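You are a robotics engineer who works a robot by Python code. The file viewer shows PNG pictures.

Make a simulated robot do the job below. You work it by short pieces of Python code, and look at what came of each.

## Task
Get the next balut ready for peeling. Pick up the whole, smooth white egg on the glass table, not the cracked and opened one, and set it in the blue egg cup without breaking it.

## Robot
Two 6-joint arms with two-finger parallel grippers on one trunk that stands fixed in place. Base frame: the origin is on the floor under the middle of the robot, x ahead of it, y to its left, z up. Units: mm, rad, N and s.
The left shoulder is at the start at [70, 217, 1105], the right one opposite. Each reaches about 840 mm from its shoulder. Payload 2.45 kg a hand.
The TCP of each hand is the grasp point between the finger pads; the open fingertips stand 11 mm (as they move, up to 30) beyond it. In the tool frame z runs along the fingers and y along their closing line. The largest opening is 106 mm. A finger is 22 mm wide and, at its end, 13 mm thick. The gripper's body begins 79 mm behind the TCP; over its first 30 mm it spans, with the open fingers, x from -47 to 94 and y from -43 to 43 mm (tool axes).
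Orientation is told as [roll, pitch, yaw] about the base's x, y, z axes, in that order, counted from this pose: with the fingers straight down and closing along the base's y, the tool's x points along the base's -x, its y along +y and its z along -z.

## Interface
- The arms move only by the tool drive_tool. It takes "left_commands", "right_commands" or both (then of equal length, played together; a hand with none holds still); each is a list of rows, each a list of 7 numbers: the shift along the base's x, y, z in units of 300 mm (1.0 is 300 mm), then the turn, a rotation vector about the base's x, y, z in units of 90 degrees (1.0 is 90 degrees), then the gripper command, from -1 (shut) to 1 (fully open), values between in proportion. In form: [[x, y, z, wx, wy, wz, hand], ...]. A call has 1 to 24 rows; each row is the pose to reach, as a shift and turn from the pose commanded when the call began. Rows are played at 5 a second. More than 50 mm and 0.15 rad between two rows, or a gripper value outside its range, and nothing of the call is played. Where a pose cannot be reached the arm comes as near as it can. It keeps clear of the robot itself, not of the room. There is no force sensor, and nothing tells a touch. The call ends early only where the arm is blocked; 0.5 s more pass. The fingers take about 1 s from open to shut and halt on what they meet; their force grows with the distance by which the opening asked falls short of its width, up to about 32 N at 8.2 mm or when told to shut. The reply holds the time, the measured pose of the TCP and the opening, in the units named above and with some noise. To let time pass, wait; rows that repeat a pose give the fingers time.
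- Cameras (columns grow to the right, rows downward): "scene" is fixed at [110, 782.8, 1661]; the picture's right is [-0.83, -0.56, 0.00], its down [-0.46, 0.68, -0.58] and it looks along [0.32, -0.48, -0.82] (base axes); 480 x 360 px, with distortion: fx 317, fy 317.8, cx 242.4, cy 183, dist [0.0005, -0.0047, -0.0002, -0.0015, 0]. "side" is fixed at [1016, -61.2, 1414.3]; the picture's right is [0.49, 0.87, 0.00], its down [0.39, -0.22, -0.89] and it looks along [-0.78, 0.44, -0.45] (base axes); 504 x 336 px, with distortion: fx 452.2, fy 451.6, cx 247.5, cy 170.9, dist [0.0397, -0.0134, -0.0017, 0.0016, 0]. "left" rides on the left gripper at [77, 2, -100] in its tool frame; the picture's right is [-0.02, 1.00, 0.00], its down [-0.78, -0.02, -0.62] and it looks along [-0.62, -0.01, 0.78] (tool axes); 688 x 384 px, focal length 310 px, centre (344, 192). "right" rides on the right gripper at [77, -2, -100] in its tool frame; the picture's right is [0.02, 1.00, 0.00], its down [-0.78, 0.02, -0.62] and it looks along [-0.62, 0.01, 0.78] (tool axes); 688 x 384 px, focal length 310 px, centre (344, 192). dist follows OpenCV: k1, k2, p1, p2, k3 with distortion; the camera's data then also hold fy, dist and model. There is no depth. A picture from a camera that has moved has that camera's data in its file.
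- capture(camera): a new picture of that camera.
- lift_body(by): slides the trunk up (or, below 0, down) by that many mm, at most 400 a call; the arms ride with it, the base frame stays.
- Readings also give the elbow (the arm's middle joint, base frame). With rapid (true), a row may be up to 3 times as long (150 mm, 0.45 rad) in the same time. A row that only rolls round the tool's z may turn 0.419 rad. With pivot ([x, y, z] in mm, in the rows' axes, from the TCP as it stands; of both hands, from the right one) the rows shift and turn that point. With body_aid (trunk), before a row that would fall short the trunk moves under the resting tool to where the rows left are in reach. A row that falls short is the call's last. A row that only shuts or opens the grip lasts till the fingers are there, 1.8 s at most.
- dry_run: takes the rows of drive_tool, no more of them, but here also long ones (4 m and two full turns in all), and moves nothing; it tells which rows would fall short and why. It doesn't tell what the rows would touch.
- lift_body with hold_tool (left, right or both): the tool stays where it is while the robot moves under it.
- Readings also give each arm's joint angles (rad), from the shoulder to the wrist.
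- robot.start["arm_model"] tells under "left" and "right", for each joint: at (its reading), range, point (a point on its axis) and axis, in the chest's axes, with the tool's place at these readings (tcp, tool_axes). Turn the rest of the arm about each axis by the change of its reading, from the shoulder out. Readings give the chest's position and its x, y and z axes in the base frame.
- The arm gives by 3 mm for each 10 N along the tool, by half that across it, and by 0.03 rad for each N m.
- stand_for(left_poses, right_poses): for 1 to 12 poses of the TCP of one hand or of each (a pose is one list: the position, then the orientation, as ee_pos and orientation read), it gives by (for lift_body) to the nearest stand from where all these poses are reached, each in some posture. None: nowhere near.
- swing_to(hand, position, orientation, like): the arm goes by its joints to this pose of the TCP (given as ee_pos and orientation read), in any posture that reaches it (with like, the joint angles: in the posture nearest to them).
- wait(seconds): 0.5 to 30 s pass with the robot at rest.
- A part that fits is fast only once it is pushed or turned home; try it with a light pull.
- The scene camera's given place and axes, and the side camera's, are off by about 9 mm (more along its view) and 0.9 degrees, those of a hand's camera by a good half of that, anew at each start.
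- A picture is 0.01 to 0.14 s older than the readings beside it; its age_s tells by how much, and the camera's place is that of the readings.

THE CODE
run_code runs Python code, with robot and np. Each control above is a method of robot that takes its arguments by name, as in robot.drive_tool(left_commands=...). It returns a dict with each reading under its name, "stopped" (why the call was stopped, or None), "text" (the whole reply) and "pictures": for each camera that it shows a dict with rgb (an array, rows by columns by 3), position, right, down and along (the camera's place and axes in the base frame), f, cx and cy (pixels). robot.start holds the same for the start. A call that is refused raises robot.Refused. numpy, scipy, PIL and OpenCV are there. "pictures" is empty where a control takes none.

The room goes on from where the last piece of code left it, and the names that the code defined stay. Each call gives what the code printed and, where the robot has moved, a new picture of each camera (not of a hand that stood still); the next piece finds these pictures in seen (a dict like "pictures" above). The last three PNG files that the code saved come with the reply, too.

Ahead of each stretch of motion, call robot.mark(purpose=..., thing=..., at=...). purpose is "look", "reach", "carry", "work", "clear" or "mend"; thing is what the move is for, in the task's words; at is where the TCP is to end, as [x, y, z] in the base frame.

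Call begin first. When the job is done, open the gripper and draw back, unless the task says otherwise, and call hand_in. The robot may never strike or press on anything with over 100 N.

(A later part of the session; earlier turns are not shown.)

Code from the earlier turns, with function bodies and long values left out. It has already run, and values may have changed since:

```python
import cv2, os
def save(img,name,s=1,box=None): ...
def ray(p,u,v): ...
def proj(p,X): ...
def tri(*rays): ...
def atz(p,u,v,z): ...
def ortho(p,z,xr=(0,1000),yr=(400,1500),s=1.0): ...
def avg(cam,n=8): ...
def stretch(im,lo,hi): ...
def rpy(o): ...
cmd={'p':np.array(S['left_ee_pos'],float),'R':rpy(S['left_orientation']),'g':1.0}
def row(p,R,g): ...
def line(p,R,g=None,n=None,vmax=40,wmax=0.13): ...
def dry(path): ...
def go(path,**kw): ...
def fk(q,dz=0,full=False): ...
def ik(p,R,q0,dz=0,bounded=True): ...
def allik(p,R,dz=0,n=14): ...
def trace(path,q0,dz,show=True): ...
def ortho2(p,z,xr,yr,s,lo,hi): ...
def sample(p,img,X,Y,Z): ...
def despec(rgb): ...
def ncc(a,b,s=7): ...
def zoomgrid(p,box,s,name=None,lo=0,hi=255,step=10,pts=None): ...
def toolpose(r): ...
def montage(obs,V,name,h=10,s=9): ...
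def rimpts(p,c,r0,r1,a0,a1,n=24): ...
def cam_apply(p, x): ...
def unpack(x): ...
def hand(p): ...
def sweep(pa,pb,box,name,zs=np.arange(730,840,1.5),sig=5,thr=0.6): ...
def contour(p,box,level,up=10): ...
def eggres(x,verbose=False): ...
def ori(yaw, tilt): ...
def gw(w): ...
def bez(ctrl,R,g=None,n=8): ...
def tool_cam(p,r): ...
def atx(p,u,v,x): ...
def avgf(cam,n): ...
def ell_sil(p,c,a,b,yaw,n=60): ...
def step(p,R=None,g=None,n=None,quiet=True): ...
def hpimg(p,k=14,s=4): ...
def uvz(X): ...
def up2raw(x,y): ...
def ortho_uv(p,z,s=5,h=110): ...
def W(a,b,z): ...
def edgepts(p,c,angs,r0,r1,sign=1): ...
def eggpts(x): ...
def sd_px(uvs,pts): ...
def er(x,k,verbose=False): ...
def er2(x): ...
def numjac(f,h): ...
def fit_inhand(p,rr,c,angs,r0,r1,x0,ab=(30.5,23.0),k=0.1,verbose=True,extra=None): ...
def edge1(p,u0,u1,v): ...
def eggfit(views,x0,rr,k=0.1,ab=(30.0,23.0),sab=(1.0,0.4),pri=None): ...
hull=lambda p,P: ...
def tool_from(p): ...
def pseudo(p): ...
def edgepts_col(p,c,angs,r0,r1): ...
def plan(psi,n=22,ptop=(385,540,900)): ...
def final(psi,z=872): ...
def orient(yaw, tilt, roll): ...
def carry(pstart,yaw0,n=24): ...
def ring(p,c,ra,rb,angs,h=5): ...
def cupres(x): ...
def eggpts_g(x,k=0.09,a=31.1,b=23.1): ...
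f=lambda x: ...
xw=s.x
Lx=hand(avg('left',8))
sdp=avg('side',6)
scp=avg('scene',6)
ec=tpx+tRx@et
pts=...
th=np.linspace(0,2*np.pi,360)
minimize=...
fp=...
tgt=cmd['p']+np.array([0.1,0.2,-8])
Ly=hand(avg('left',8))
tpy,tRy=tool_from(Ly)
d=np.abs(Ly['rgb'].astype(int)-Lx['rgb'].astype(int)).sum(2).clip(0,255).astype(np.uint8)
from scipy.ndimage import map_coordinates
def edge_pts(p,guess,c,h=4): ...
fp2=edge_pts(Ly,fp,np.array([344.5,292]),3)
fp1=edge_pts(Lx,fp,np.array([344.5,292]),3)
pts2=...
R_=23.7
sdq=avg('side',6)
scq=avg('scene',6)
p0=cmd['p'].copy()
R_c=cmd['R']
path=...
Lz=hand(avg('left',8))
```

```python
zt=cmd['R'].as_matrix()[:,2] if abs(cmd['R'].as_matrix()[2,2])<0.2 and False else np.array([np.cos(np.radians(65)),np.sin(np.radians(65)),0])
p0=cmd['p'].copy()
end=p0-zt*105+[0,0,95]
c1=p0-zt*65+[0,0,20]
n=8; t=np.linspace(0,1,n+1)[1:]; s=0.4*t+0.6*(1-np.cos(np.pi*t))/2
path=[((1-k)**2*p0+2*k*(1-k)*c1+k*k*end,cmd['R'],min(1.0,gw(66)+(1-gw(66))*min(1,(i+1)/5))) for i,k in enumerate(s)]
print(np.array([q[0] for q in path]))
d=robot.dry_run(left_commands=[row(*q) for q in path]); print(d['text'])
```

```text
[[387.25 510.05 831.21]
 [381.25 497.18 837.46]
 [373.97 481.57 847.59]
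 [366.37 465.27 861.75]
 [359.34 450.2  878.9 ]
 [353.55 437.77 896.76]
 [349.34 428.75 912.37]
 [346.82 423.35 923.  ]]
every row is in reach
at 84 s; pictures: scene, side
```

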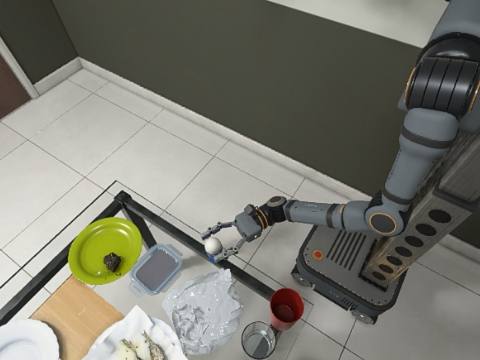

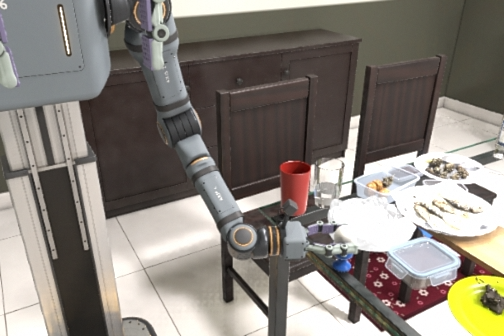

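```python
robot.mark(purpose="clear",thing="whole white egg",at=[float(x) for x in end])
r=go(path)
Lf=hand(avg('left',8)); sdf=avg('side',6); scf=avg('scene',6)
save(Lf['rgb'],'l.png',2)
save(np.hstack([robot.start['pictures']['scene']['rgb'][170:360,0:330],scf['rgb'][170:360,0:330]]),'sc.png',2.6)
save(np.hstack([robot.start['pictures']['side']['rgb'][130:336,260:504],sdf['rgb'][130:336,260:504]]),'sd.png',3.2)
```

```text
clock: 86.3
left_ee_pos: [346.1, 422.7, 924.5]
left_orientation: [1.968, 1.569, -0.041]
left_grip_width: 105.9
left_joint angles: [-0.525, 0.038, 0.0, 1.85, -1.649, -1.161, -1.293]
left_elbow: [-51.6, 228.6, 1033.5]
right_ee_pos: [605.8, 4.5, 1319.6]
right_orientation: [-0.002, 0.003, 0.001]
right_grip_width: 105.9
right_joint angles: [1.93, -0.363, 0.0, 0.094, 0.138, -2.002, 0.398]
right_elbow: [322.4, -113.3, 1432.3]
left joints allow a turn about the tool's z of: [1.571, -4.189]
trunk travel left (down, up): [-777.0, 163.0]
chest position: [4.2, 2.5, 1304.0]
chest axes: [[1.0, 0.0, -0.0024], [0.0, 1.0, -0.001], [0.0024, 0.001, 1.0]]
at 86 s; pictures: scene, left, side, l.png, sc.png, sd.png
```

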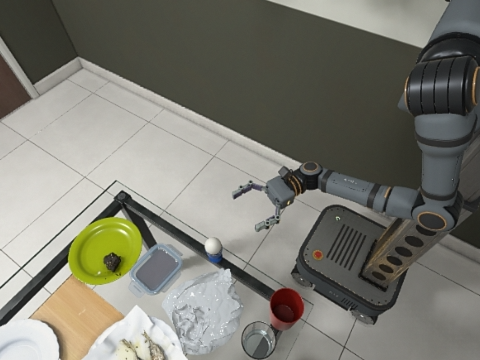

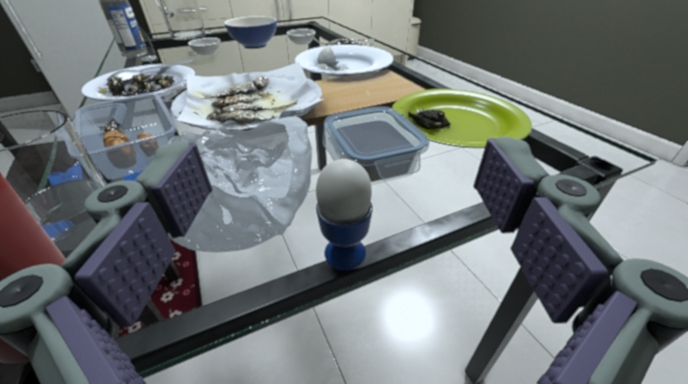

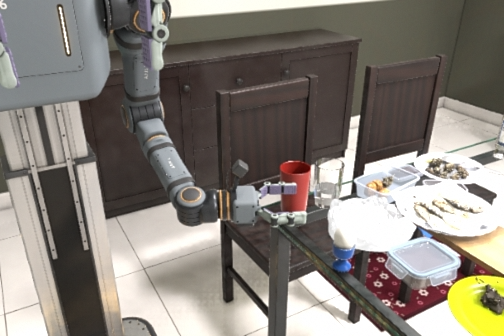

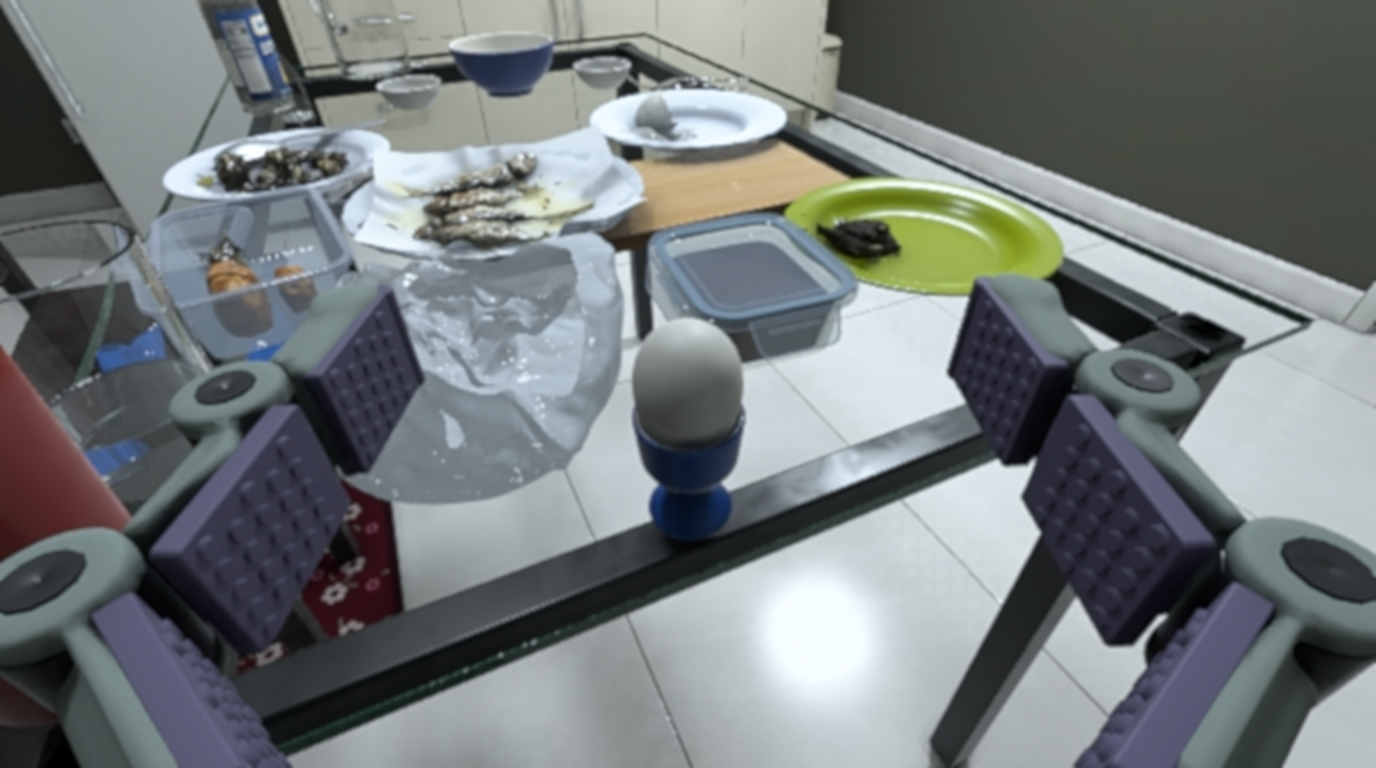

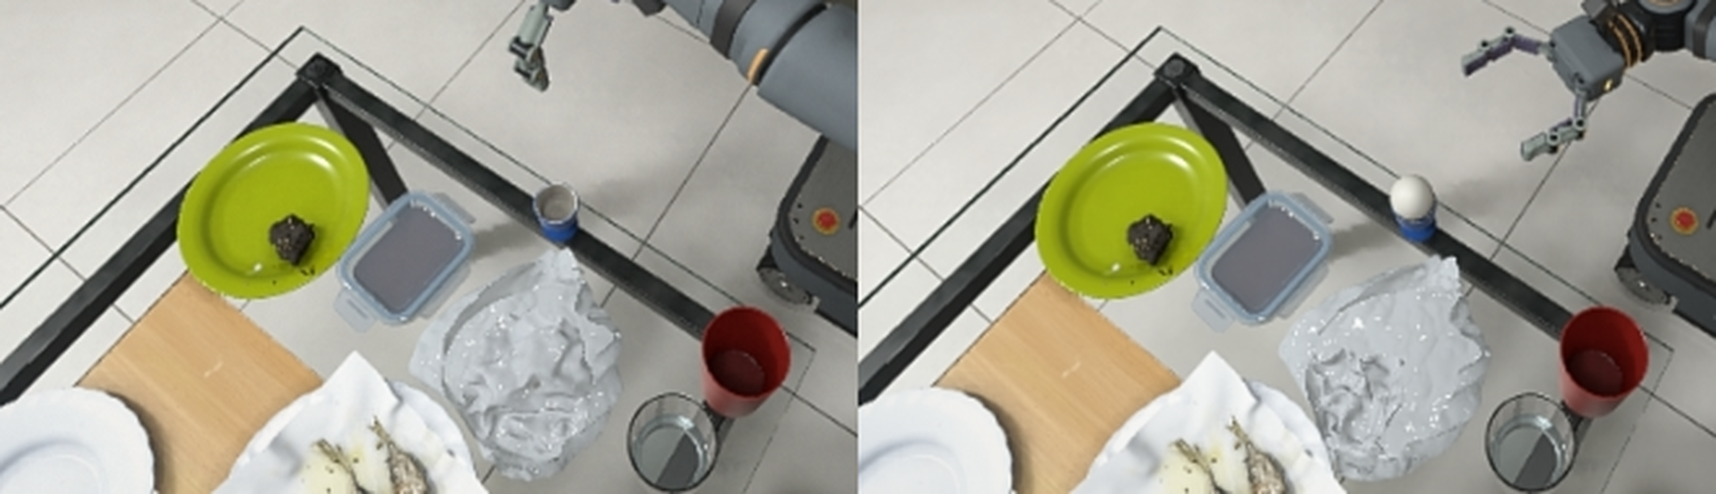

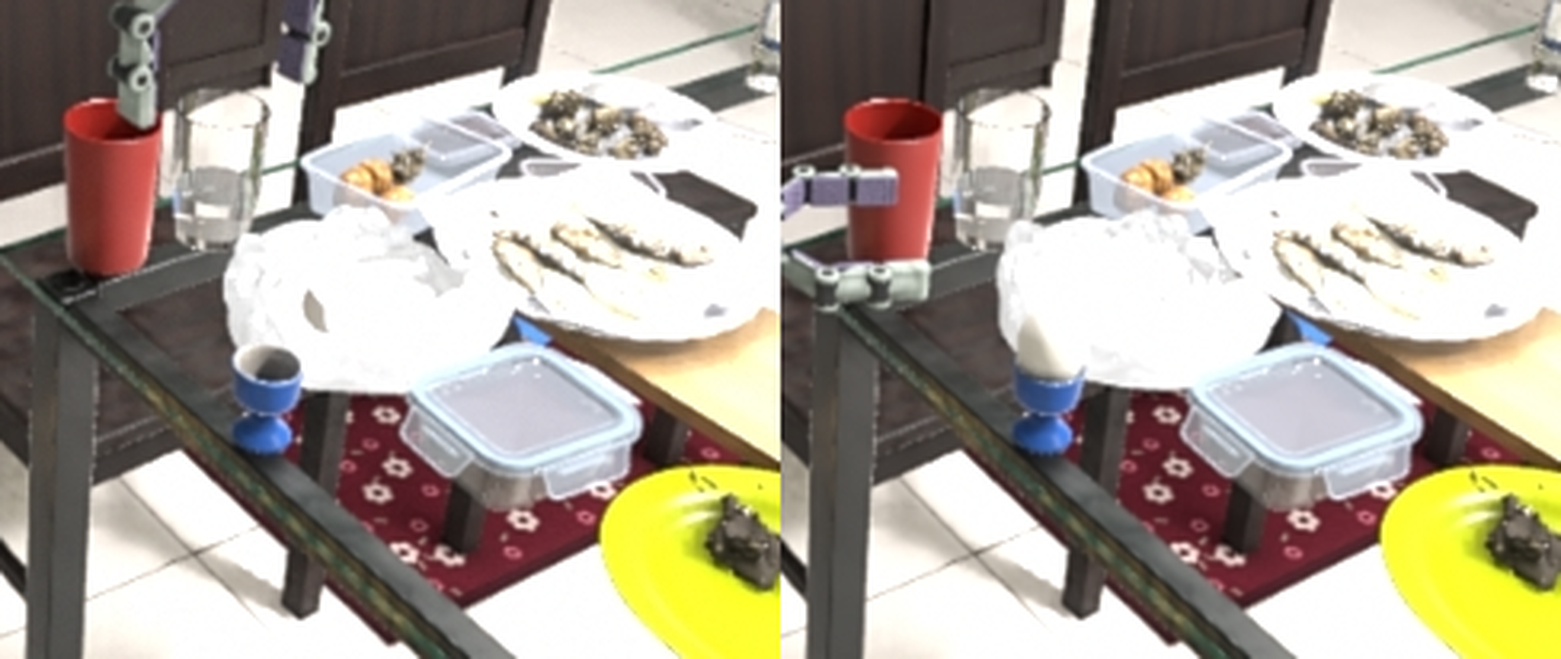

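```python
Lg=hand(avg('left',12))
zoomgrid(Lg,(295,145,395,280),7,'z.png',0,200)
d=np.abs(Lg['rgb'].astype(int)-Lf['rgb'].astype(int))[150:275,310:380].mean(2); print(d.mean(),d.max())
```

```text
3.0006095238095236 7.0
at 86 s; pictures: z.png
```

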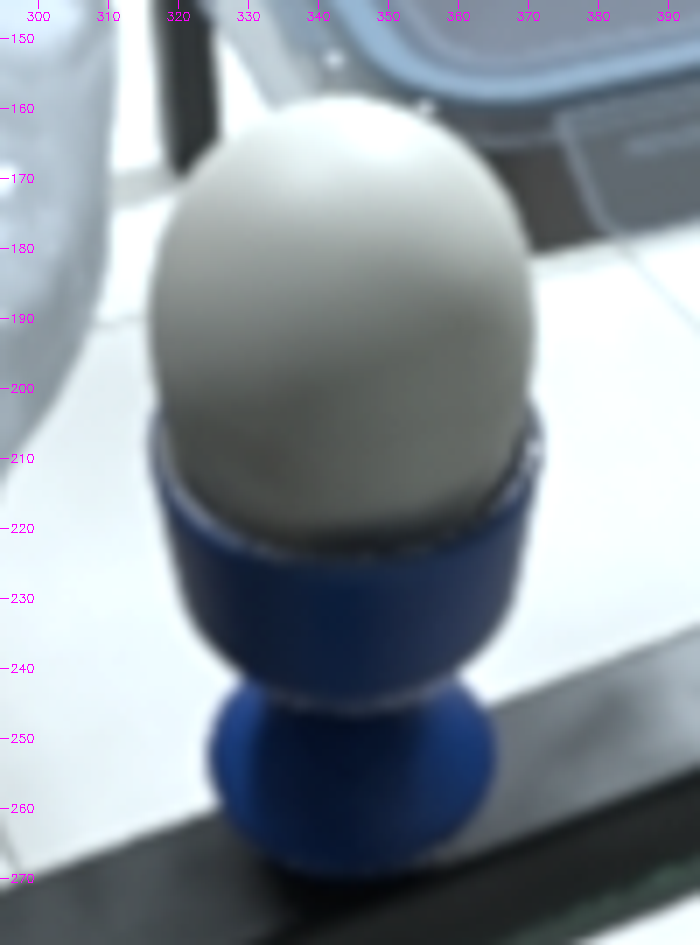

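Request:
hand_in()

```text
Handed in.
```

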